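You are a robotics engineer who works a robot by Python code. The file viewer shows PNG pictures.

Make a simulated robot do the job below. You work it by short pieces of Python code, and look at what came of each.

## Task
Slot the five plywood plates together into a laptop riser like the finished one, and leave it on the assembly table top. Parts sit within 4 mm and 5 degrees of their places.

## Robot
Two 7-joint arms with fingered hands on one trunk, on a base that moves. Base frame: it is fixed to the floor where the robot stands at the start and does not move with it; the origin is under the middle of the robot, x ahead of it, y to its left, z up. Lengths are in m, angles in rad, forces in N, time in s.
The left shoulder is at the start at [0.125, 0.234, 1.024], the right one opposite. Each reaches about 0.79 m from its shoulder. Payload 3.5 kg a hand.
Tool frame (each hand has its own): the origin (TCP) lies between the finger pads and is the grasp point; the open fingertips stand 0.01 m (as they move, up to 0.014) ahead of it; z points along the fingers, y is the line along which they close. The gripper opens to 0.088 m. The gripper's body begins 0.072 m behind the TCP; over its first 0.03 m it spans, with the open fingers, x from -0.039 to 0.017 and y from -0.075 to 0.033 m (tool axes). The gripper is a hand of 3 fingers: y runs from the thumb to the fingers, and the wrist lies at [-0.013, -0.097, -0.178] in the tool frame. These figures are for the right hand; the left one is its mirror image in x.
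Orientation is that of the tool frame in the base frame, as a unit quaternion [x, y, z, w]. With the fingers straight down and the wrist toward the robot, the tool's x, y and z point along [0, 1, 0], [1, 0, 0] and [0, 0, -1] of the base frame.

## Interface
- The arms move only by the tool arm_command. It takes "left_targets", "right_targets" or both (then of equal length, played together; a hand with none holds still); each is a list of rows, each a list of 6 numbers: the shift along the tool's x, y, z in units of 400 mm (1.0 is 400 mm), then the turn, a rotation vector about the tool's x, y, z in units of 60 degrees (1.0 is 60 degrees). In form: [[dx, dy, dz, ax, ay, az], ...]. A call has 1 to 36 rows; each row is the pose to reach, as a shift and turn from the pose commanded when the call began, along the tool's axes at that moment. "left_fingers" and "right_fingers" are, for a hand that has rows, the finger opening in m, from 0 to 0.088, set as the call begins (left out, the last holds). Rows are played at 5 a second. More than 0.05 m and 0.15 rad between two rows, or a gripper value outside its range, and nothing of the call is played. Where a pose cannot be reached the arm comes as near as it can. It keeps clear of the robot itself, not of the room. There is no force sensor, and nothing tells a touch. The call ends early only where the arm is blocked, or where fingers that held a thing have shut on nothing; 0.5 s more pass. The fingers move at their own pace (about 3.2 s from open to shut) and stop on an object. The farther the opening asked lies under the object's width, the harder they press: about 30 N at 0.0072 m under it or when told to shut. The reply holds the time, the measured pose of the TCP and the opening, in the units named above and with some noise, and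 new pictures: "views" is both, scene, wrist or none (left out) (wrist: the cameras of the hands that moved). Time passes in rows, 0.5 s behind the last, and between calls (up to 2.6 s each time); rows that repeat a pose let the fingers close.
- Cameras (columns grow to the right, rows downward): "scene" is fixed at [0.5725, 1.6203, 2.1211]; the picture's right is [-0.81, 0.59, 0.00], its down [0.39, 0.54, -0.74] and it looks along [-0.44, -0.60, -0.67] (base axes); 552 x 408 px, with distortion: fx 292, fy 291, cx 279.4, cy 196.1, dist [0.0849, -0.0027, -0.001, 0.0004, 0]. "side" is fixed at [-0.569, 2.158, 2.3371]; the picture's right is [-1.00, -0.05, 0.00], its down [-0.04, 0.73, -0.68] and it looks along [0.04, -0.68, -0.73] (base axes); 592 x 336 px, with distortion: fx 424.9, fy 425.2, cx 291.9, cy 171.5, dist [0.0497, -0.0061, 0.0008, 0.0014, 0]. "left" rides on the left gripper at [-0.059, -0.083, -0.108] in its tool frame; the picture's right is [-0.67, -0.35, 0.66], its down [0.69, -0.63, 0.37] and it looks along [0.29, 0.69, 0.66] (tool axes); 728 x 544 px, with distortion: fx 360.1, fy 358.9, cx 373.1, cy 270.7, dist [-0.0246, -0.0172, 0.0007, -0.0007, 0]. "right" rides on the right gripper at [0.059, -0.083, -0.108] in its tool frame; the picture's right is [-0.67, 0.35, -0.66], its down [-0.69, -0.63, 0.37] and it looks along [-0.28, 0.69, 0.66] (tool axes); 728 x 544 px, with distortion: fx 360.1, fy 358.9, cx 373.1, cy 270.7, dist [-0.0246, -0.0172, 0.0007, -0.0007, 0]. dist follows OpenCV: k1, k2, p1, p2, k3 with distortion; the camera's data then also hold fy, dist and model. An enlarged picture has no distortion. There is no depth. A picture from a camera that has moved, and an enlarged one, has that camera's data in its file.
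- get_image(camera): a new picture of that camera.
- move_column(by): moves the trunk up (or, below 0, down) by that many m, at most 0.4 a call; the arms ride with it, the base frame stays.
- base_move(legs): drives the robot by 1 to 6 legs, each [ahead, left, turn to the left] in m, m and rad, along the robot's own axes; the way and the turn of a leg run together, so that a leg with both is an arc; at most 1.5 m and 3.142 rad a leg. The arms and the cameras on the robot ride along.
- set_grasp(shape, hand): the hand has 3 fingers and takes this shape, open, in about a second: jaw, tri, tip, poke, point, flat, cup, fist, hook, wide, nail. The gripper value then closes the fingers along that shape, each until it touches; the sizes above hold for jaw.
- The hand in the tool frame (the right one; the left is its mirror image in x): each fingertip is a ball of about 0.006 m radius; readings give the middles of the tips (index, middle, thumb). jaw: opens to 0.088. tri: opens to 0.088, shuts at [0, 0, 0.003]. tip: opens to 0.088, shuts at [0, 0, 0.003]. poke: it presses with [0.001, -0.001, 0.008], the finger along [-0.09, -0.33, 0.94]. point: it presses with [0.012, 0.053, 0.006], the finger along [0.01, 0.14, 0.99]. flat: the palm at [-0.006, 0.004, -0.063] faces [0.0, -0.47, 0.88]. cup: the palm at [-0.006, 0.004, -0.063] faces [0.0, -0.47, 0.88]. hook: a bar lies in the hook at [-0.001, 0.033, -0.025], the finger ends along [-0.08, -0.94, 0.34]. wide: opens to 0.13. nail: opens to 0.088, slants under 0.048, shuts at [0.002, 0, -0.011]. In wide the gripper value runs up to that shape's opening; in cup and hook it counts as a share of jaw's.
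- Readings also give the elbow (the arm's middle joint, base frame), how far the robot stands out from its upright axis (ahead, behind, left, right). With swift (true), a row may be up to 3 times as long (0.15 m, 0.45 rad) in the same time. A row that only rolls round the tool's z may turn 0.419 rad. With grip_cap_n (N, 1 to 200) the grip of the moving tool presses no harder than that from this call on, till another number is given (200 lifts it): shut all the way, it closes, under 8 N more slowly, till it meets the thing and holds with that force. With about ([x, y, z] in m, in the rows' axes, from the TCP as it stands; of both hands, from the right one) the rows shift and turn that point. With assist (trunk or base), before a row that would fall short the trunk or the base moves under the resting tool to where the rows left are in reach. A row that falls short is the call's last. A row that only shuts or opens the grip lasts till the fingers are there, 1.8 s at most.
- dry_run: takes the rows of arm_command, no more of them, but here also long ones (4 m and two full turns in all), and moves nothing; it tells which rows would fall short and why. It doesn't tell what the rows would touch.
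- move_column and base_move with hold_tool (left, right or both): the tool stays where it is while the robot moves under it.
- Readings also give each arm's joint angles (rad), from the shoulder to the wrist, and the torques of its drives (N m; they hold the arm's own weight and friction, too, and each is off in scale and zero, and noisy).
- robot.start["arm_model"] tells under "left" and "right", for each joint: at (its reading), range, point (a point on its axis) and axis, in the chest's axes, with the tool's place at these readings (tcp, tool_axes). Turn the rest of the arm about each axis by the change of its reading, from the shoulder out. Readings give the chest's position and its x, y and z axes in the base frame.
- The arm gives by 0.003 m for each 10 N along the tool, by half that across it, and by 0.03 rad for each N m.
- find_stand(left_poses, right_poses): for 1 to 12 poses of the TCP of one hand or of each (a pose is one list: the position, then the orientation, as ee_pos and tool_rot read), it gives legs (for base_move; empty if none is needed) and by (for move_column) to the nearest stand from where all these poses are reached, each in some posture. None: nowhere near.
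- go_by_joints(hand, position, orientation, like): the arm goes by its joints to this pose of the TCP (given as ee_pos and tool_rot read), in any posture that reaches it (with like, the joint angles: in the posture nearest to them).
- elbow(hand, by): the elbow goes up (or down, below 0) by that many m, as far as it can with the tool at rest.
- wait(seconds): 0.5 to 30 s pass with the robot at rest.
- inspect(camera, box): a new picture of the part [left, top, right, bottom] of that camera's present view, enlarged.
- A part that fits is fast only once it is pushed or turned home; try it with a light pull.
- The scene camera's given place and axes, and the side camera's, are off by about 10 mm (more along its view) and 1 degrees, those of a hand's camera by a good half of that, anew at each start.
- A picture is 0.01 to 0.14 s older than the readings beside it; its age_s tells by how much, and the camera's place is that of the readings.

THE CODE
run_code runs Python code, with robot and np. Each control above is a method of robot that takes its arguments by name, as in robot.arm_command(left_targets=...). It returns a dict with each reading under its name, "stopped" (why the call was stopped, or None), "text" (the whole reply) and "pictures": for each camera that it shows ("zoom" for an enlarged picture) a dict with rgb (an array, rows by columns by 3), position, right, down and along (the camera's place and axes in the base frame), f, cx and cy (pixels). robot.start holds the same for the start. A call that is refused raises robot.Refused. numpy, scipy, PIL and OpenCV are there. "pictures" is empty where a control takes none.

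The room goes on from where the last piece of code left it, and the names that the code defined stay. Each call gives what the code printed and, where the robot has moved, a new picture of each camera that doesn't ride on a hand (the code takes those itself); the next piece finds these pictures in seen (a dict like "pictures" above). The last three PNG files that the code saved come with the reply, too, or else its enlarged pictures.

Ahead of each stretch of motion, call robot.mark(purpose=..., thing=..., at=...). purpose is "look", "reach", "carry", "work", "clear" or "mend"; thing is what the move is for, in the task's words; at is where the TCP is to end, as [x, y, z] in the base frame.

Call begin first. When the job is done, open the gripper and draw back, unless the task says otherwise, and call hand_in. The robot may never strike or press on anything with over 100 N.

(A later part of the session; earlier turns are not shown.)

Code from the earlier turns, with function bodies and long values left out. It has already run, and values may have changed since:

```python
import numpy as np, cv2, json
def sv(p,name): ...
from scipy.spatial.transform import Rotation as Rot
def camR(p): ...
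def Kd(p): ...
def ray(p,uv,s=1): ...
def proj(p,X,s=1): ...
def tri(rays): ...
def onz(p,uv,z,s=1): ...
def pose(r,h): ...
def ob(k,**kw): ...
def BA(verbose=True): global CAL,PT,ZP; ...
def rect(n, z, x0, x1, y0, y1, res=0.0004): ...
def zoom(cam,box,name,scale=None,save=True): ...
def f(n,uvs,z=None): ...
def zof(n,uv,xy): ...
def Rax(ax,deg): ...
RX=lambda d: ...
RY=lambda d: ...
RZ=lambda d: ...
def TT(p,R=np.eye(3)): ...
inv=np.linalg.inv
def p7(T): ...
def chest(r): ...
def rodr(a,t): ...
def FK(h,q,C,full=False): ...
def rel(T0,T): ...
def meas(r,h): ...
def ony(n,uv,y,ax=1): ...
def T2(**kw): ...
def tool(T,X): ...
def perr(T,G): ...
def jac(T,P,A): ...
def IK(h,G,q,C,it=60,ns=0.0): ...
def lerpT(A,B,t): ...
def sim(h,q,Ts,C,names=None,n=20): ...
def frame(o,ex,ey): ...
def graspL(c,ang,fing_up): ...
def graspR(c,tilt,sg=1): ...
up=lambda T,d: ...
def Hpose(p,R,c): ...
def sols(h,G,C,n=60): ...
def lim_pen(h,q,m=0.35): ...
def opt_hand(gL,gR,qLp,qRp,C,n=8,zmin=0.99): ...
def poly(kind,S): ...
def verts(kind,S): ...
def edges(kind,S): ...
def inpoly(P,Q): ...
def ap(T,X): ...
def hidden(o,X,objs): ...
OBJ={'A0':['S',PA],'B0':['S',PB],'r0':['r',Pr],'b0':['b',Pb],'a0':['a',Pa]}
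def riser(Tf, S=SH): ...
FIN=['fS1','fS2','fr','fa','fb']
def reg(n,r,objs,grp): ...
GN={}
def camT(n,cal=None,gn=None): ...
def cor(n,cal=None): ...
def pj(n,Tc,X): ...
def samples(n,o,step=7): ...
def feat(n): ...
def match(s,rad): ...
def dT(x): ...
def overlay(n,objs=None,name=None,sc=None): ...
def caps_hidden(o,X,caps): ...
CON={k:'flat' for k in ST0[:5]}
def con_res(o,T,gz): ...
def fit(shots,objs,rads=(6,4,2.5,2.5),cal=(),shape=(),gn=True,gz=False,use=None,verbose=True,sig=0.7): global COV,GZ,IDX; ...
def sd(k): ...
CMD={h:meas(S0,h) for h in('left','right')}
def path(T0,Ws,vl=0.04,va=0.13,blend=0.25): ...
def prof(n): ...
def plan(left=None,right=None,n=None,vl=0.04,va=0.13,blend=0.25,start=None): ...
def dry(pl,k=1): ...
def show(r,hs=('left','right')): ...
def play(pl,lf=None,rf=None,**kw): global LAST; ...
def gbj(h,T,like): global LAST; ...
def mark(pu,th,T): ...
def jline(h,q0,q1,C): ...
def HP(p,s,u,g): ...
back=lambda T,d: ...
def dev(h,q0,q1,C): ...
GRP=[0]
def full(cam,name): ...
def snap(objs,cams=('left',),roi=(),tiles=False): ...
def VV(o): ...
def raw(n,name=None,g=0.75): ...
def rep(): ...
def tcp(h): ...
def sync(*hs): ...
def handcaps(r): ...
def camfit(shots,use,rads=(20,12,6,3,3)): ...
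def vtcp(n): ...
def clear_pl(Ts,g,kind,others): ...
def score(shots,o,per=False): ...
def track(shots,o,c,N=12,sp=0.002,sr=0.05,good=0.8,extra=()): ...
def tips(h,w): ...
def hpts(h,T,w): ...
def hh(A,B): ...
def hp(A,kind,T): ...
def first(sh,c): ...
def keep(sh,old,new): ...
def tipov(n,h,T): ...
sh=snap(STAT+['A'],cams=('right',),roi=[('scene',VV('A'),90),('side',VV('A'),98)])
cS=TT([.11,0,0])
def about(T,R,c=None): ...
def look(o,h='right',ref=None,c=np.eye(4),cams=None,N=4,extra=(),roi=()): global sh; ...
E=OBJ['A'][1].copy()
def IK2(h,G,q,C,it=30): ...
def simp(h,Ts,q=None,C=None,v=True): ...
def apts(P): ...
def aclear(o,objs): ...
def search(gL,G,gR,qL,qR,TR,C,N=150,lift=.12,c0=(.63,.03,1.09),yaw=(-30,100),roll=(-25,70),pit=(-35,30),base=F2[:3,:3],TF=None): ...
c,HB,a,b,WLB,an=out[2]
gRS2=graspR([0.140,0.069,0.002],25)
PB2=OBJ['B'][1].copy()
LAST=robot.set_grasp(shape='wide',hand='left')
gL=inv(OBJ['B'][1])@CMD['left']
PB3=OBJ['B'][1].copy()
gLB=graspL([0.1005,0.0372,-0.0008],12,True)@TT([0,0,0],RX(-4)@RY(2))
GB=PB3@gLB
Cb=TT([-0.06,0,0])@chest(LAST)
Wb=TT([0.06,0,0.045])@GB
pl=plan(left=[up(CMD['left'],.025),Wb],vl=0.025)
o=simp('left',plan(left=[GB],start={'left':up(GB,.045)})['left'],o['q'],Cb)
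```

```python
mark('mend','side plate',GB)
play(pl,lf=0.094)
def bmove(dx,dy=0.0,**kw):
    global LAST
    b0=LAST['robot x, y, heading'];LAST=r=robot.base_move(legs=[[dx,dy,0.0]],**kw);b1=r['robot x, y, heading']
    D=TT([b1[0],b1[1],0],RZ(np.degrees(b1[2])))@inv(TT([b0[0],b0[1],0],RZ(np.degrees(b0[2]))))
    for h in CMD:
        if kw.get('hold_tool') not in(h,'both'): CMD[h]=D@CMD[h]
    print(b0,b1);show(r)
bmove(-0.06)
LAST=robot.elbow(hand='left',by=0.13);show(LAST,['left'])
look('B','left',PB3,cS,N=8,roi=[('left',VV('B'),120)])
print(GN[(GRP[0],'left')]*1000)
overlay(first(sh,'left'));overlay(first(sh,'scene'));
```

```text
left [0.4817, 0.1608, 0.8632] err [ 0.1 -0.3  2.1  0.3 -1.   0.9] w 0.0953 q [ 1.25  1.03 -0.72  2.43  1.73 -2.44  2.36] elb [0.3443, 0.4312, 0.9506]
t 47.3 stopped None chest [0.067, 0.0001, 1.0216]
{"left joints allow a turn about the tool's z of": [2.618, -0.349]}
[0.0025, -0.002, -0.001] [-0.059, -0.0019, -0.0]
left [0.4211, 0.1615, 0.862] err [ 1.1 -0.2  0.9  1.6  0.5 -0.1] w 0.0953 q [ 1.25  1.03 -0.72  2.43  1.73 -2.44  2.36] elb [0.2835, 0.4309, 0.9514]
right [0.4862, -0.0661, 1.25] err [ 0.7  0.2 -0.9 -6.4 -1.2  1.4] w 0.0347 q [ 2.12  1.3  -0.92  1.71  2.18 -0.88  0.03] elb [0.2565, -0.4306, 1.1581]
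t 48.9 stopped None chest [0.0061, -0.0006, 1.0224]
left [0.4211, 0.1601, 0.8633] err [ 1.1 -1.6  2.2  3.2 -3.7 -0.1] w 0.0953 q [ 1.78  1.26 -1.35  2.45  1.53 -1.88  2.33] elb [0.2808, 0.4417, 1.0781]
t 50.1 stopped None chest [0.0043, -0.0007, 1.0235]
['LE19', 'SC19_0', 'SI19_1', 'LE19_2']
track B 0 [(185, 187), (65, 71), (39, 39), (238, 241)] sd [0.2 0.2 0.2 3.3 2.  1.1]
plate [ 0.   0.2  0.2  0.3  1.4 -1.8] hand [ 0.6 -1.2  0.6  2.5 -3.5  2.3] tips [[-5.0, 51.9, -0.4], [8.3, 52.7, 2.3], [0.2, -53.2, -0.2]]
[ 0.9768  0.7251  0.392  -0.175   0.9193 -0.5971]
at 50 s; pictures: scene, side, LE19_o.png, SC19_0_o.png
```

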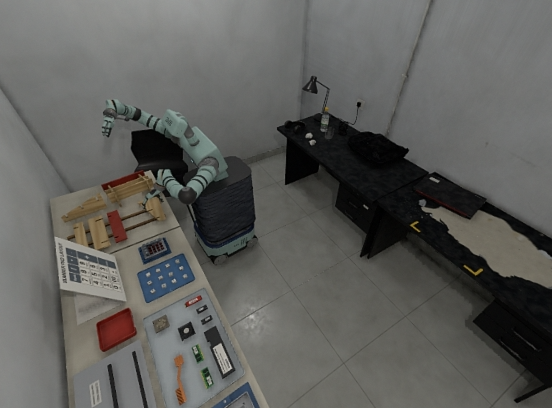

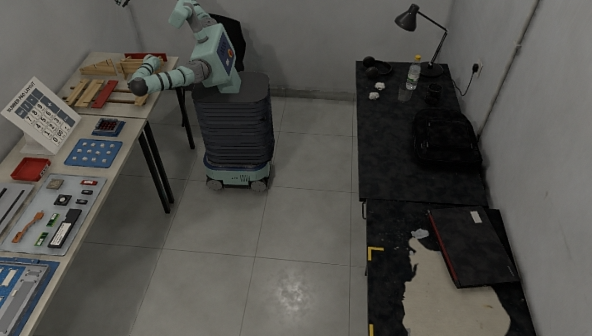

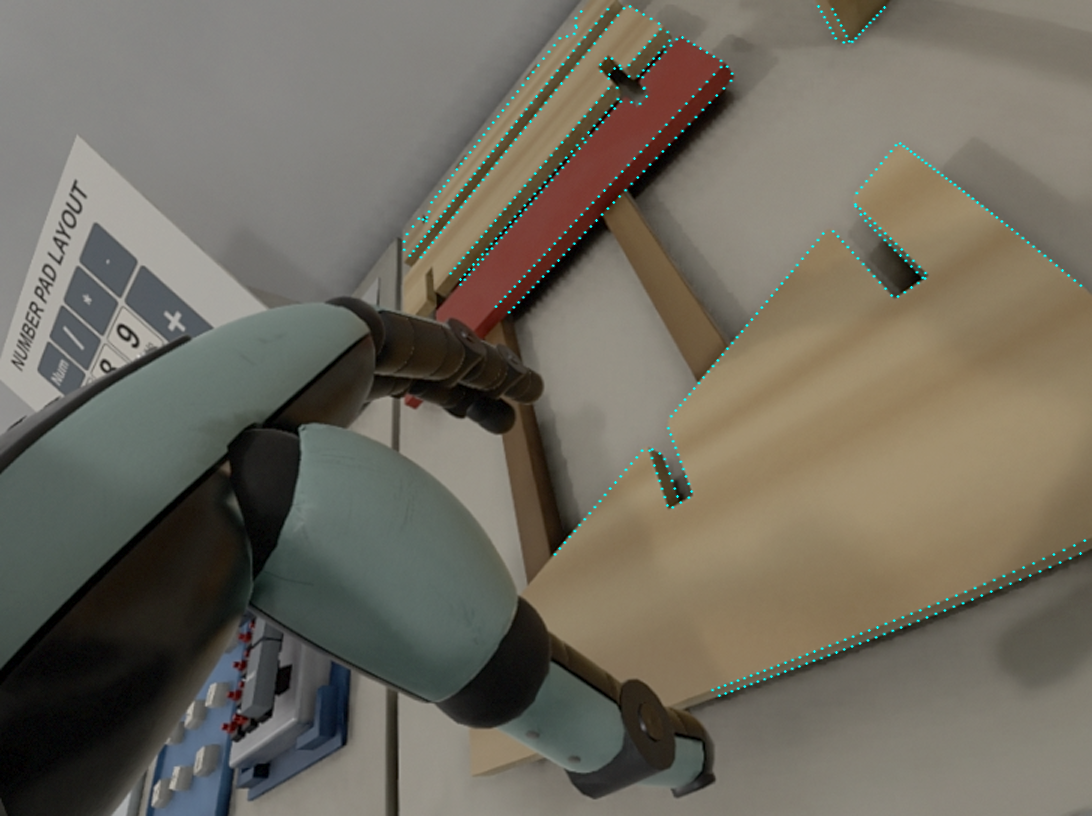

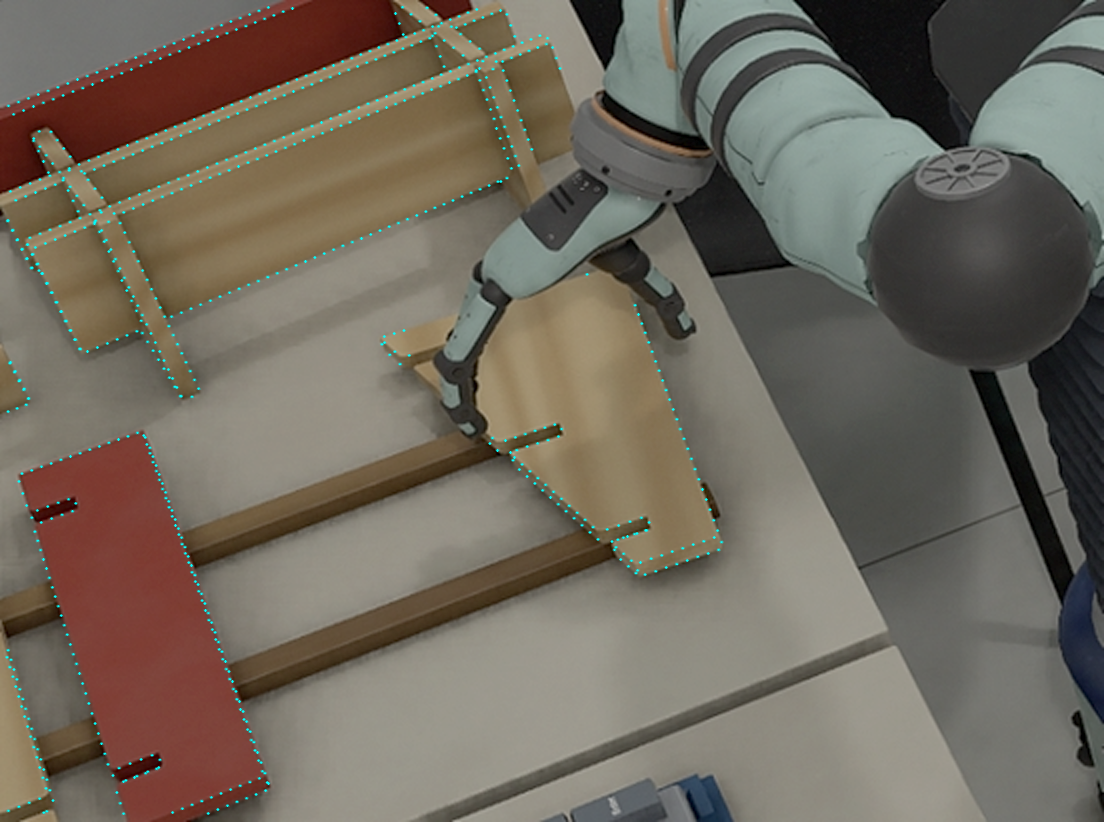

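```python
PB3=OBJ['B'][1].copy();CON['B']='flat';fit(sh,['B'],verbose=False);del CON['B'];PB3=OBJ['B'][1].copy()
CMD['left']=vtcp('LE19')
gLB=graspL([0.0995,0.0370,-0.0005],12,True)@TT([0,0,0],RX(-4)@RY(0));GB=PB3@gLB
play(plan(left=[GB],vl=0.02),lf=0.086)
play({'left':[GB]*4},lf=0.06,grip_cap_n=20)
look('B','left',PB3,cS)
def tipn(o,h='left'): print('tips on plate',(ap(inv(OBJ[o][1])@vtcp(first(sh,h)),LAST[h+'_fingertips'])*1000).round(1).tolist(),LAST[h+'_grip_width'])
tipn('B')
LAST=robot.wait(seconds=0.5)
look('B','left',PB3,cS,roi=[('scene',ap(GB,[[0,.06,0],[0,-.06,0],[0,0,-.06]]),30)]);tipn('B')
overlay(first(sh,'left'));raw(sh[-1])
```

```text
left [0.4217, 0.1619, 0.8173] err [ 0.1 -0.2  0.9 -0.3  4.7 -4.8] w 0.0849 q [ 1.63  1.24 -1.38  2.44  1.33 -1.8   2.31] elb [0.2774, 0.4476, 1.0432]
t 51.3 stopped None chest [0.0053, -0.0003, 1.0229]
{"left joints allow a turn about the tool's z of": [3.142, -0.349]}
left [0.4217, 0.1621, 0.8174] err [ 0.1  0.   1.  -1.8  6.  -4.8] w 0.0717 q [ 1.63  1.24 -1.38  2.44  1.33 -1.8   2.31] elb [0.2774, 0.4476, 1.0432]
t 52.9 stopped None chest [0.0054, -0.0002, 1.0229]
{"left joints allow a turn about the tool's z of": [3.142, -0.349]}
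['LE20', 'SC20_0', 'SI20_1']
track B 0 [(127, 191), (68, 70), (16, 16)] sd [0.3 0.2 0.3 4.6 2.3 1.5]
plate [  1.2  -0.5  -0.7   6.1 -26.1  -6.1] hand [ 1.1  0.4 -0.5  0.1  7.9 -0. ] tips [[-5.0, 40.4, 3.9], [9.6, 39.9, 3.4], [-0.2, -41.1, 3.0]]
tips on plate [[94.7, 77.3, -3.8], [80.5, 73.7, -3.4], [107.4, -3.3, -5.8]] 0.0717
['LE21', 'SC21_0', 'SI21_1', 'SC21_2']
track B 0 [(138, 192), (68, 72), (16, 16), (206, 206)] sd [0.2 0.1 0.2 3.3 1.3 0.5]
plate [  0.9  -0.1   0.    2.6 -12.7  -7.5] hand [ 0.1  0.7 -0.4 -0.2  7.7 -0.6] tips [[-5.0, 40.4, 3.9], [9.6, 39.9, 3.4], [-0.2, -41.1, 3.0]]
tips on plate [[94.7, 76.7, -3.3], [80.5, 73.0, -2.8], [107.5, -3.9, -6.4]] 0.0717
at 53 s; pictures: scene, side, LE21_o.png, SC21_2.png
```

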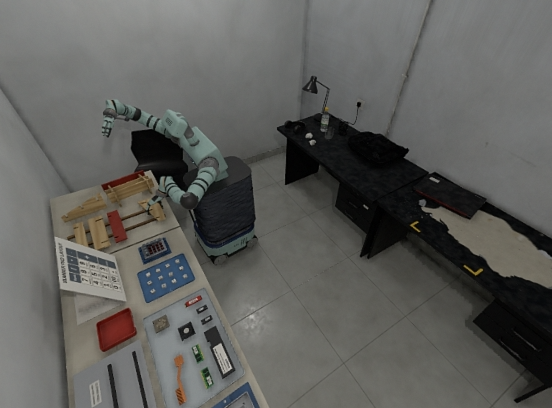

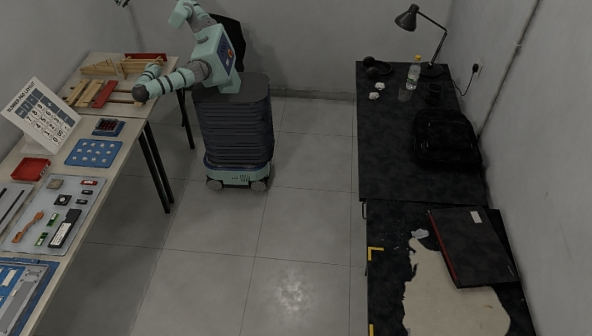

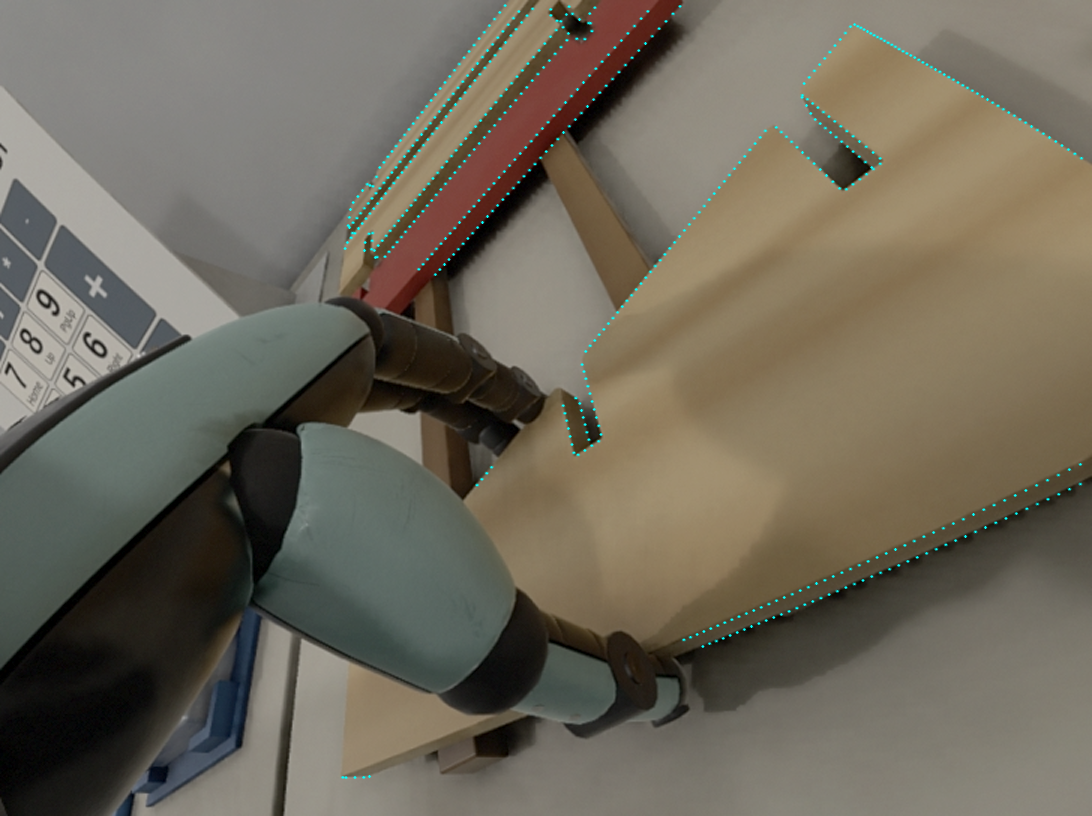

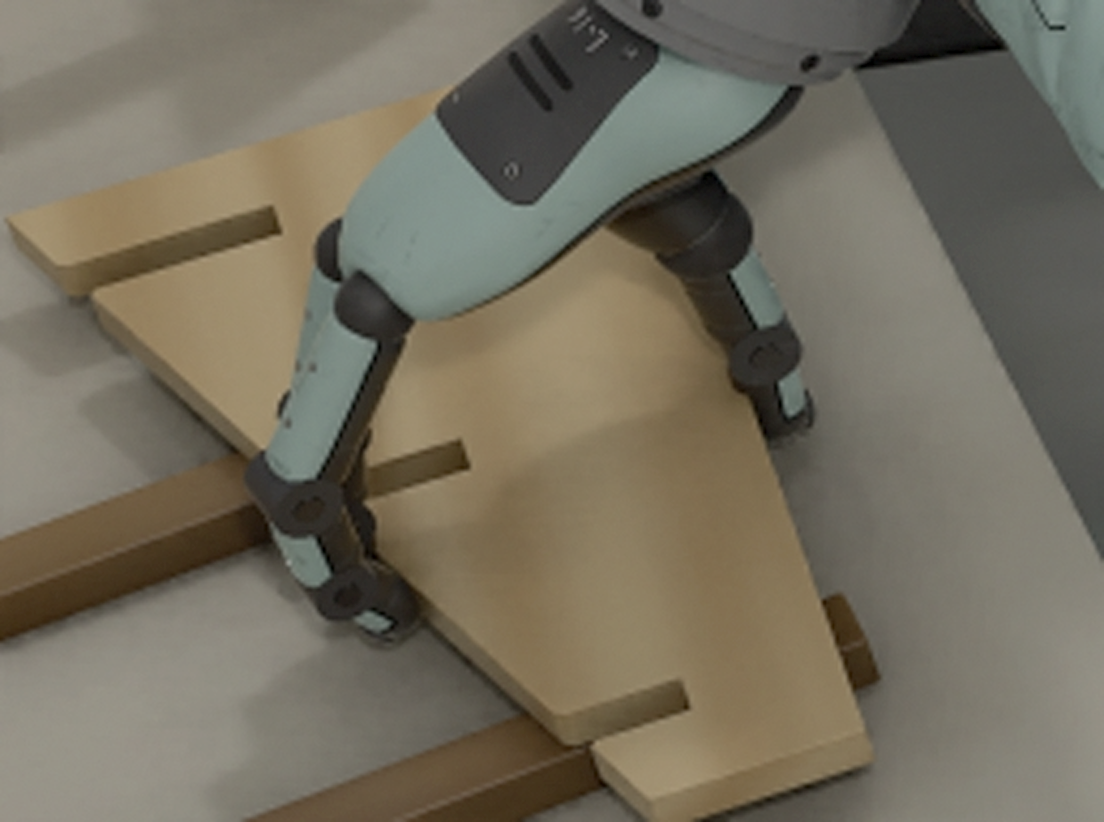

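```python
gL=inv(OBJ['B'][1])@CMD['left']
mark('carry','side plate',WLB[-1])
play({'left':[up(GB,d) for d in(.0005,.002,.004,.006)]},lf=0.057,grip_cap_n=27)
OBJ['B']=['S',CMD['left']@inv(gL)];E=OBJ['B'][1].copy()
look('B','left',E,gL,roi=[('scene',VV('B'),30)]);tipn('B')
overlay(first(sh,'left'));raw(sh[-1])
```

```text
left [0.4227, 0.1642, 0.8218] err [ 1.1  2.1 -0.6  1.   3.3 -1.9] w 0.0714 q [ 1.64  1.25 -1.37  2.44  1.35 -1.8   2.31] elb [0.2771, 0.4475, 1.0466]
t 54.5 stopped None chest [0.0054, -0.0002, 1.0229]
{"left joints allow a turn about the tool's z of": [2.967, -0.349]}
['LE22', 'SC22_0', 'SI22_1', 'SC22_2']
track B 0 [(207, 209), (62, 64), (12, 13), (147, 150)] sd [0.2 0.1 0.2 3.  1.3 0.7]
plate [-0.2  0.1 -1.3 57.2  2.7 12.4] hand [-0.2  1.4 -1.5 -1.5  6.9  0.1] tips [[-5.0, 40.4, 3.9], [8.9, 39.5, 2.9], [-0.2, -41.1, 3.0]]
tips on plate [[94.7, 76.6, -3.0], [81.3, 72.9, -2.9], [106.8, -4.0, -6.3]] 0.0714
at 54 s; pictures: scene, side, LE22_o.png, SC22_2.png
```

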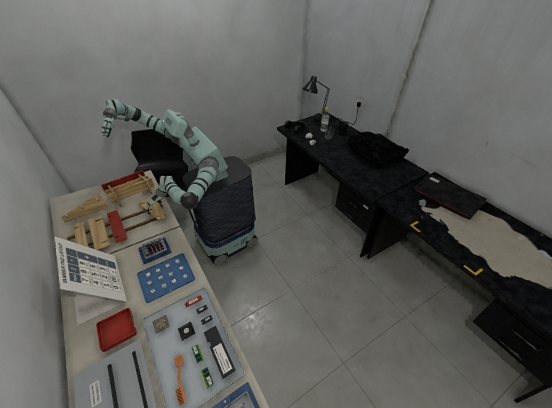

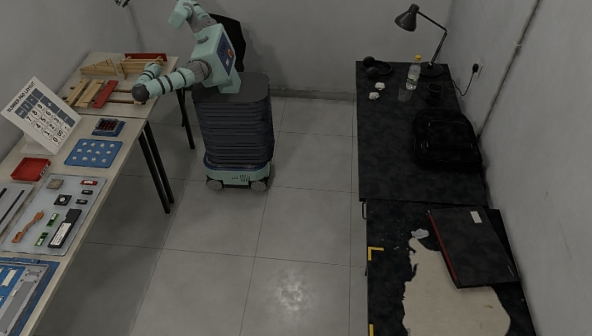

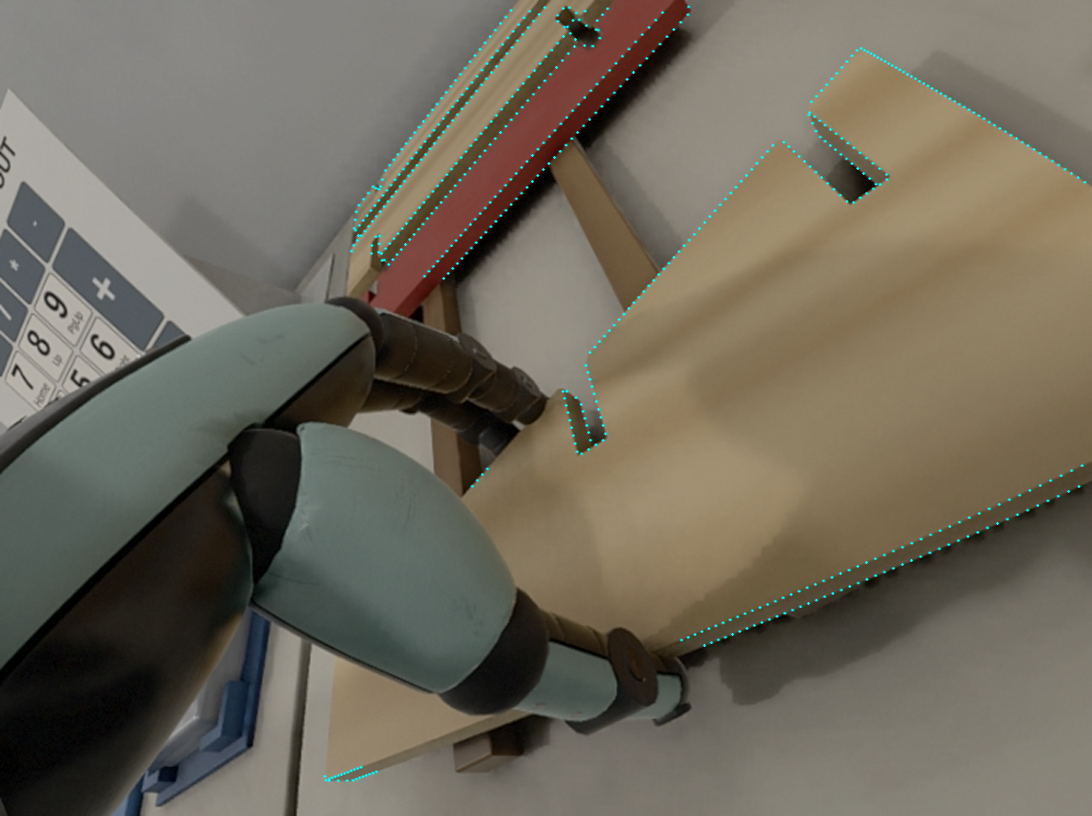

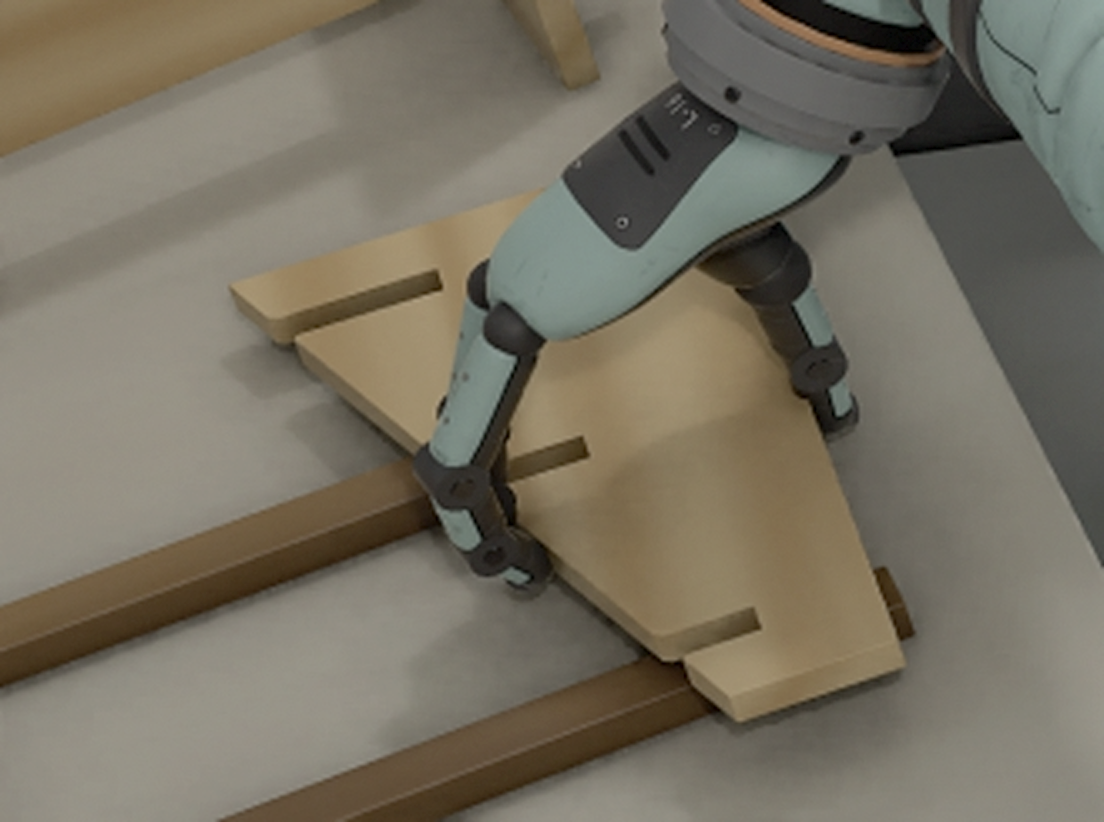

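```python
gL=inv(OBJ['B'][1])@CMD['left']
play(plan(left=[up(GB,.03)],n=4))
OBJ['B']=['S',CMD['left']@inv(gL)];E=OBJ['B'][1].copy()
look('B','left',E,gL);tipn('B')
gL=inv(OBJ['B'][1])@CMD['left']
HB2=TT([-0.06,0,0])@HB
for lift in(.09,.14):
  for k in(.1,.2,.3,.4,.5):
    U=up(CMD['left'],lift);M=TT(lerpT(U,HB2@gL,1-k)[:3,3],lerpT(U,HB2@gL,k)[:3,:3]);pl=plan(left=[U,M,HB2@gL],vl=.03,va=.1)
    o=simp('left',pl['left']);print(lift,k,aclear(o,FIN+['SA']).round(3))
```

```text
left [0.4222, 0.1621, 0.8479] err [ 0.6  0.   1.5  1.   3.3 -1.9] w 0.0706 q [ 1.7   1.27 -1.34  2.45  1.45 -1.82  2.3 ] elb [0.2753, 0.4467, 1.0651]
t 55.5 stopped None chest [0.0055, -0.0002, 1.0229]
{"left joints allow a turn about the tool's z of": [2.793, -0.524]}
['LE23', 'SC23_0', 'SI23_1']
track B 0 [(203, 207), (67, 69), (9, 9)] sd [0.3 0.2 0.3 3.5 1.9 1.1]
plate [ 0.2 -1.5  1.  -7.2 -2.8 -5.2] hand [-0.1 -0.  -0.5  0.1  5.2 -0.1] tips [[-5.0, 40.4, 3.9], [8.9, 39.5, 2.9], [0.8, -39.7, 2.0]]
tips on plate [[94.4, 76.4, -3.1], [81.0, 72.6, -2.9], [105.6, -3.1, -5.3]] 0.0706
l 32 [ 1.89  0.44 -0.21  0.48  2.65 -1.79 -0.35] {'err': 0.0, 'step': 0.16, 'ez': 1.027, 'wz': 1.026, 'marg': 0.209, 'q6': 1.232} [0.37 0.23 1.07] [0.63 0.19 1.17]
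0.09 0.1 0.142
l 29 [ 1.89  0.45 -0.25  0.48  2.69 -1.78 -0.36] {'err': 0.0, 'step': 0.172, 'ez': 1.023, 'wz': 1.026, 'marg': 0.173, 'q6': 1.18} [0.37 0.23 1.07] [0.63 0.19 1.17]
0.09 0.2 0.138
l 26 [ 1.89  0.46 -0.31  0.48  2.74 -1.77 -0.38] {'err': 0.0, 'step': 0.187, 'ez': 1.02, 'wz': 1.026, 'marg': 0.123, 'q6': 1.102} [0.36 0.23 1.07] [0.63 0.19 1.17]
0.09 0.3 0.135
l 24 [ 1.9   0.48 -0.37  0.48  2.8  -1.75 -0.39] {'err': 0.0, 'step': 0.205, 'ez': 1.018, 'wz': 1.026, 'marg': 0.065, 'q6': 0.995} [0.36 0.24 1.07] [0.63 0.19 1.17]
0.09 0.4 0.133
l 24 [ 1.9   0.49 -0.44  0.48  2.86 -1.73 -0.41] {'err': 0.0, 'step': 0.227, 'ez': 1.014, 'wz': 1.026, 'marg': 0.003, 'q6': 0.859} [0.36 0.24 1.07] [0.63 0.19 1.17]
0.09 0.5 0.129
l 32 [ 1.89  0.44 -0.2   0.48  2.65 -1.8  -0.35] {'err': 0.0, 'step': 0.162, 'ez': 1.027, 'wz': 1.027, 'marg': 0.215, 'q6': 1.241} [0.37 0.23 1.07] [0.63 0.19 1.17]
0.14 0.1 0.142
l 30 [ 1.89  0.45 -0.23  0.48  2.68 -1.79 -0.36] {'err': 0.0, 'step': 0.17, 'ez': 1.024, 'wz': 1.026, 'marg': 0.186, 'q6': 1.203} [0.37 0.23 1.07] [0.63 0.19 1.17]
0.14 0.2 0.139
l 27 [ 1.89  0.46 -0.28  0.48  2.72 -1.77 -0.37] {'err': 0.0, 'step': 0.184, 'ez': 1.021, 'wz': 1.026, 'marg': 0.146, 'q6': 1.144} [0.37 0.23 1.07] [0.63 0.19 1.17]
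0.14 0.3 0.136
l 26 [ 1.89  0.47 -0.34  0.48  2.77 -1.76 -0.38] {'err': 0.0, 'step': 0.201, 'ez': 1.018, 'wz': 1.026, 'marg': 0.096, 'q6': 1.06} [0.36 0.24 1.07] [0.63 0.19 1.17]
0.14 0.4 0.133
l 26 [ 1.9   0.48 -0.4   0.48  2.82 -1.74 -0.4 ] {'err': 0.0, 'step': 0.222, 'ez': 1.014, 'wz': 1.026, 'marg': 0.043, 'q6': 0.951} [0.36 0.24 1.07] [0.63 0.19 1.17]
0.14 0.5 0.129
at 56 s; pictures: scene, side, 261_zoom.png, 262_zoom.png
```

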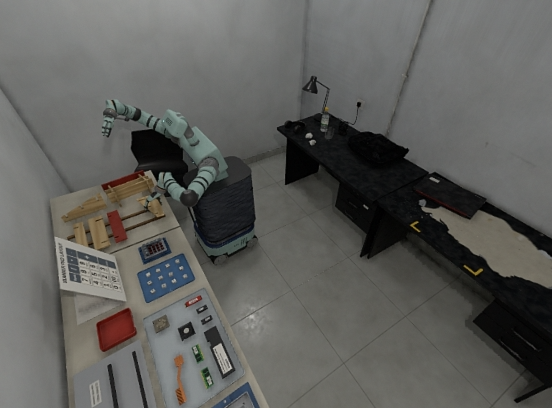

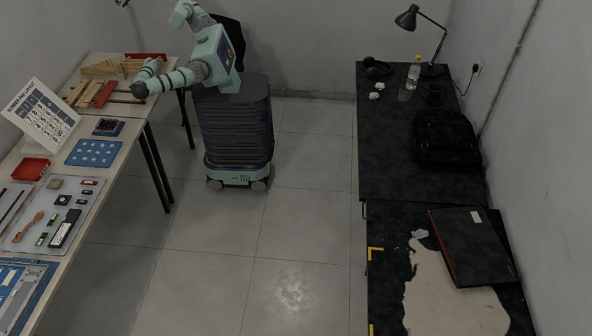

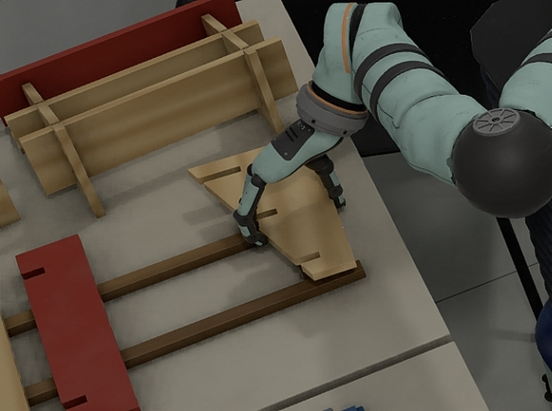

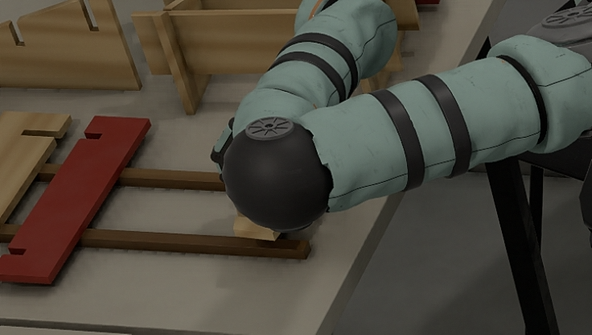

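```python
HB2=TT([-0.085,0.045,-0.04])@HB;k=.25
U=up(CMD['left'],.11);M=TT(lerpT(U,HB2@gL,1-k)[:3,3],lerpT(U,HB2@gL,k)[:3,:3]);pl=plan(left=[U,M,HB2@gL],vl=.03,va=.1)
o=simp('left',pl['left']);assert dry(pl);clear_pl(pl['left'],gL,'S',FIN+['SA','r0'])
simp('right',plan(right=[back(HB2@gRS2,.08),HB2@gRS2])['right'])
cl=min(hp(hpts('right',CMD['right'],.034),'S',T@inv(gL)) for T in pl['left']);print(cl);assert cl>.03
mark('carry','side plate',HB2@gL)
play(pl)
OBJ['B']=['S',CMD['left']@inv(gL)];E=OBJ['B'][1].copy()
look('B','left',E,gL,cams=('left','right'),N=8);tipn('B')
print((perr(CMD['right'],vtcp(first(sh,'right')))*1000).round(1))
overlay(first(sh,'right'));overlay(first(sh,'scene'));
gL=inv(OBJ['B'][1])@CMD['left']
for s,h,tl in((.138,.069,25),(.142,.07,25),(.146,.07,25)):
    g=graspR([s,h,0.002],tl);print(s,h,tl,[[int(1000*hh(hpts('left',gL,wl),hpts('right',back(g,d),wr))) for d in(.04,.02,0)] for wl,wr in((.07,.034),(.088,.005))])
```

```text
l 26 [ 1.62  0.62 -0.33  0.92  2.77 -1.64 -0.32] {'err': 0.0, 'step': 0.163, 'ez': 0.988, 'wz': 1.026, 'marg': 0.087, 'q6': 1.056} [0.36 0.3  1.  ] [0.61 0.24 1.13]
dry 26 every row is in reach
clear [56, 56, 56, 54, 57, 67, 81, 98, 116, 131, 144, 154, 160, 164, 166, 169, 170, 168, 166, 165, 163, 163, 163, 163, 163, 164]
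minz [44, 67, 96, 124, 150, 173, 190, 205, 217, 228, 235, 240, 243, 244, 244, 244, 245, 247, 249, 252, 255, 259, 263, 268, 271, 273] maxx 0.665 maxy 0.264
r 7 [ 2.02  1.09 -1.13  1.82  1.55 -0.55  0.33] {'err': 0.0, 'step': 0.147, 'ez': 1.127, 'wz': 1.202, 'marg': 0.695, 'q6': 0.553} [ 0.31 -0.39  1.13] [ 0.42 -0.13  1.2 ]
0.07660168540562132
left [0.565, 0.0396, 1.1056] err [ 0.6  0.1  0.7 -2.3  1.7 -2.5] w 0.069 q [ 1.6   0.56 -0.19  0.96  2.66 -1.7  -0.23] elb [0.3596, 0.2909, 0.9882]
t 61.7 stopped None chest [0.0075, -0.0006, 1.0212]
{"left joints allow a turn about the tool's z of": [0.349, -2.793]}
['RI24', 'LE24', 'SC24_0', 'SI24_1']
track B 0 [(146, 155), (194, 199), (80, 143), (90, 104)] sd [0.1 0.2 0.3 2.2 1.4 1.1]
plate [-0.7  0.5  0.5 -3.5 11.3  2.8] hand [-0.5 -0.4  0.4 -0.5  3.9 -2.9] tips [[-5.2, 40.6, 4.0], [8.9, 39.5, 2.9], [-1.0, -41.3, 3.2]]
tips on plate [[94.5, 77.3, -3.3], [80.8, 73.3, -3.0], [106.9, -3.7, -6.6]] 0.069
[ 0.1 -0.5 -1.7 -6.3 -0.7 -2.1]
0.138 0.069 25 [[42, 29, 22], [42, 31, 23]]
0.142 0.07 25 [[46, 33, 26], [46, 35, 27]]
0.146 0.07 25 [[50, 37, 30], [50, 39, 31]]
at 62 s; pictures: scene, side, RI24_o.png, SC24_0_o.png
```

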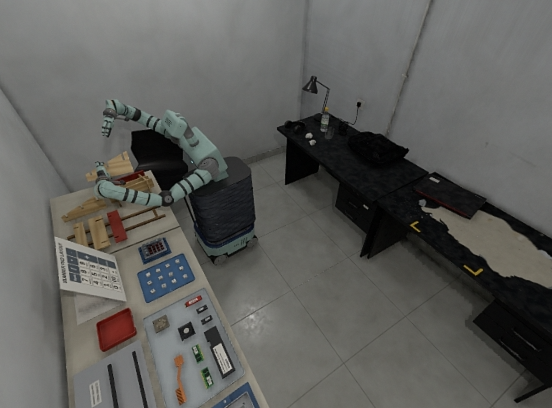

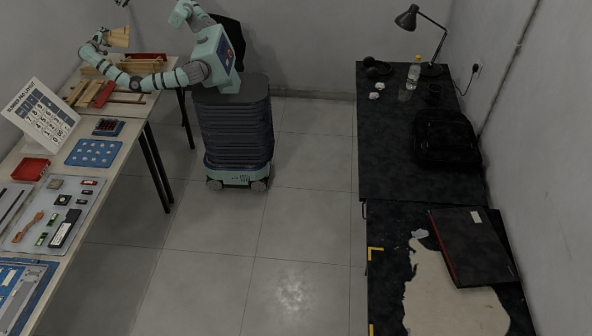

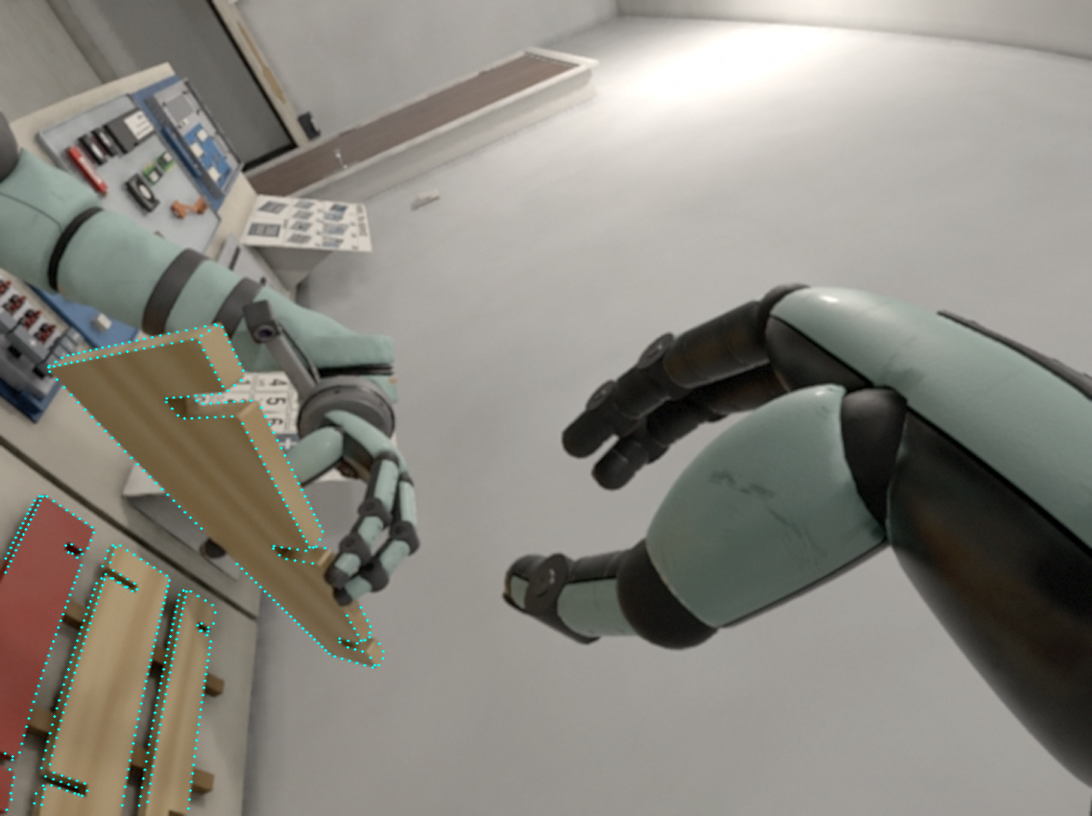

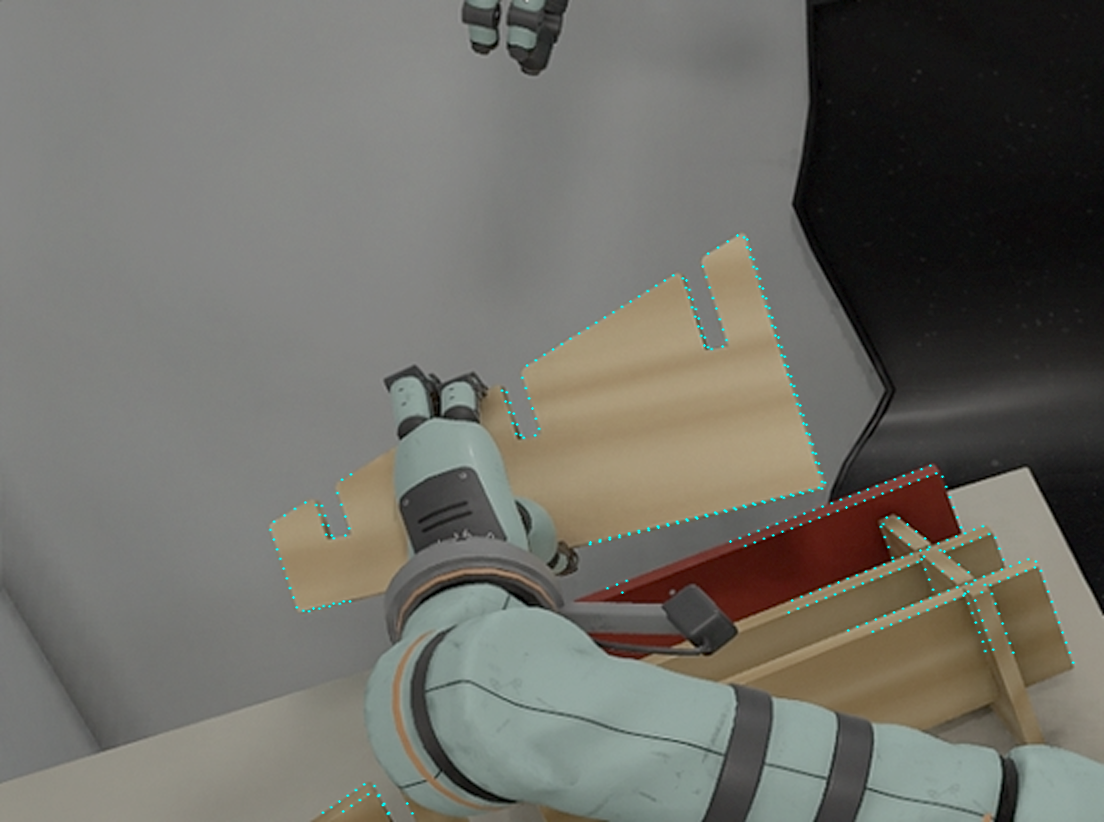

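```python
keep(sh,'B','B2')
CMD['right']=lerpT(CMD['right'],vtcp(first(sh,'right')),.4)
gRS2=graspR([0.135,0.068,0.002],25);GR=OBJ['B'][1]@gRS2;E=OBJ['B'][1].copy()
pl=plan(right=[back(GR,.075),GR],vl=0.028);assert dry(pl)
mark('reach','side plate',GR)
play(pl,rf=0.03)
play({'right':[GR]*3},rf=0.0,grip_cap_n=18)
look('B','right',E,gRS2,cams=('left','right'));tipn('B','right');tipn('B')
overlay(first(sh,'left'));
```

```text
dry 8 every row is in reach
right [0.5251, 0.0295, 1.1311] err [ 0.8 -0.5 -2.  -5.1 -0.6 -1.2] w 0.028 q [ 2.03  1.09 -1.11  1.81  1.6  -0.58  0.32] elb [0.3065, -0.3844, 1.1244]
t 64.5 stopped None chest [0.0086, -0.0007, 1.0208]
{"right joints allow a turn about the tool's z of": [0.0, 0.0]}
right [0.5249, 0.0296, 1.1312] err [ 0.6 -0.4 -1.9 -5.6 -1.2  0.6] w 0.002 q [ 2.03  1.09 -1.11  1.81  1.6  -0.58  0.32] elb [0.3065, -0.3844, 1.1244]
t 66.6 stopped None chest [0.0085, -0.0007, 1.0208]
{"right joints allow a turn about the tool's z of": [0.0, 0.0]}
['RI25', 'LE25', 'SC25_0', 'SI25_1']
track B 0 [(253, 277), (175, 179), (76, 135), (84, 99)] sd [0.1 0.2 0.3 2.2 1.3 0.8]
plate [ 0.2  0.3 -0.7  2.8  0.7 -7.1] hand [-0.7 -0.9 -1.7 -4.  -0.3 -3. ] tips [[1.9, 5.5, 2.9], [-9.2, 7.2, 2.9], [-0.1, -9.7, 3.3]]
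tips on plate [[136.1, 64.6, 5.8], [126.0, 69.3, 7.5], [134.0, 65.2, -9.4]] 0.002
tips on plate [[94.5, 77.4, -3.1], [80.9, 73.4, -2.8], [105.2, -3.7, -6.5]] 0.0693
at 67 s; pictures: scene, side, LE25_o.png
```

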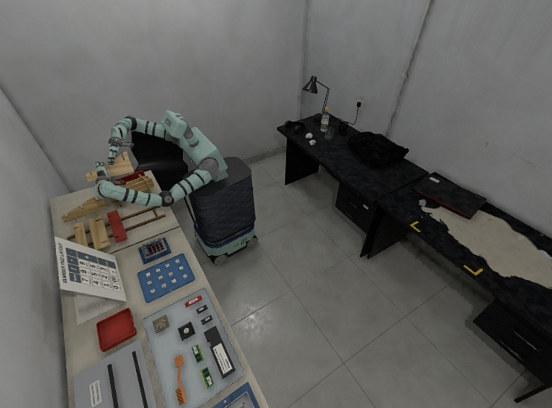

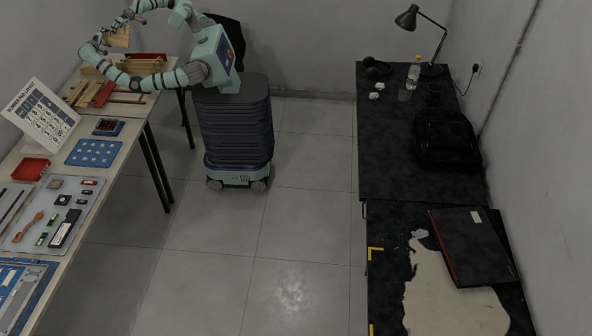

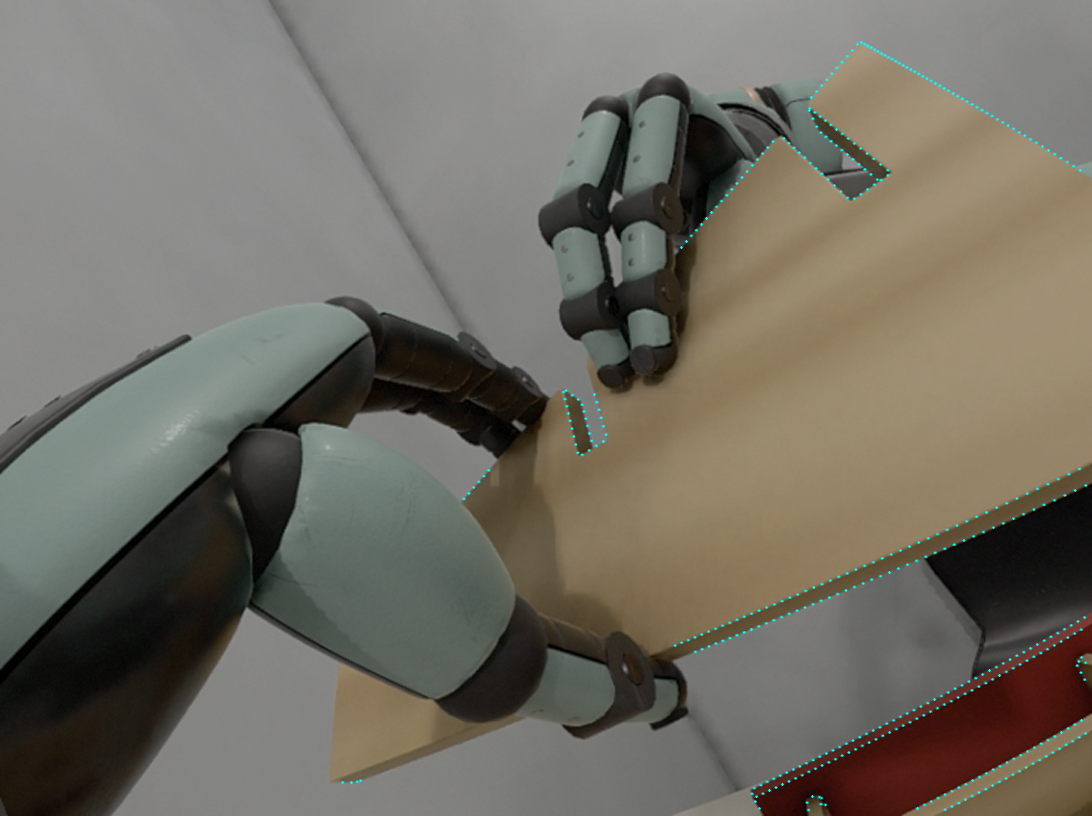

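```python
mark('clear','side plate',back(CMD['left'],.06))
play({'left':[CMD['left']]},lf=0.09)
look('B','right',E,gRS2,cams=('left','right'),N=8);tipn('B','right');tipn('B')
gR=inv(OBJ['B'][1])@CMD['right'];print(Rot.from_matrix(gR[:3,:3].T@gRS2[:3,:3]).as_rotvec())
overlay(first(sh,'left'));
```

```text
left [0.5651, 0.0402, 1.1054] err [ 0.7  0.7  0.5 -4.1  3.4 -3.1] w 0.0895 q [ 1.6   0.56 -0.19  0.96  2.66 -1.7  -0.23] elb [0.3599, 0.292, 0.9878]
t 68.0 stopped None chest [0.0085, -0.0007, 1.0208]
{"left joints allow a turn about the tool's z of": [0.349, -2.793]}
['RI26', 'LE26', 'SC26_0', 'SI26_1']
track B 0 [(200, 295), (181, 191), (81, 136), (86, 103)] sd [0.1 0.2 0.3 2.3 1.3 0.8]
plate [  0.4   0.3  -0.7   5.9   5.5 -80.4] hand [-0.8 -1.  -1.8 -4.4  0.1 -4.7] tips [[1.9, 5.5, 2.9], [-10.3, 6.8, 2.7], [-0.1, -9.7, 3.3]]
tips on plate [[136.8, 64.7, 5.5], [125.7, 69.5, 7.5], [133.8, 65.2, -9.6]] 0.002
tips on plate [[92.2, 84.2, 2.4], [78.1, 81.4, 2.0], [111.9, -14.4, -3.4]] 0.0895
[ 0.0223 -0.0451  0.0632]
at 68 s; pictures: scene, side, LE26_o.png
```

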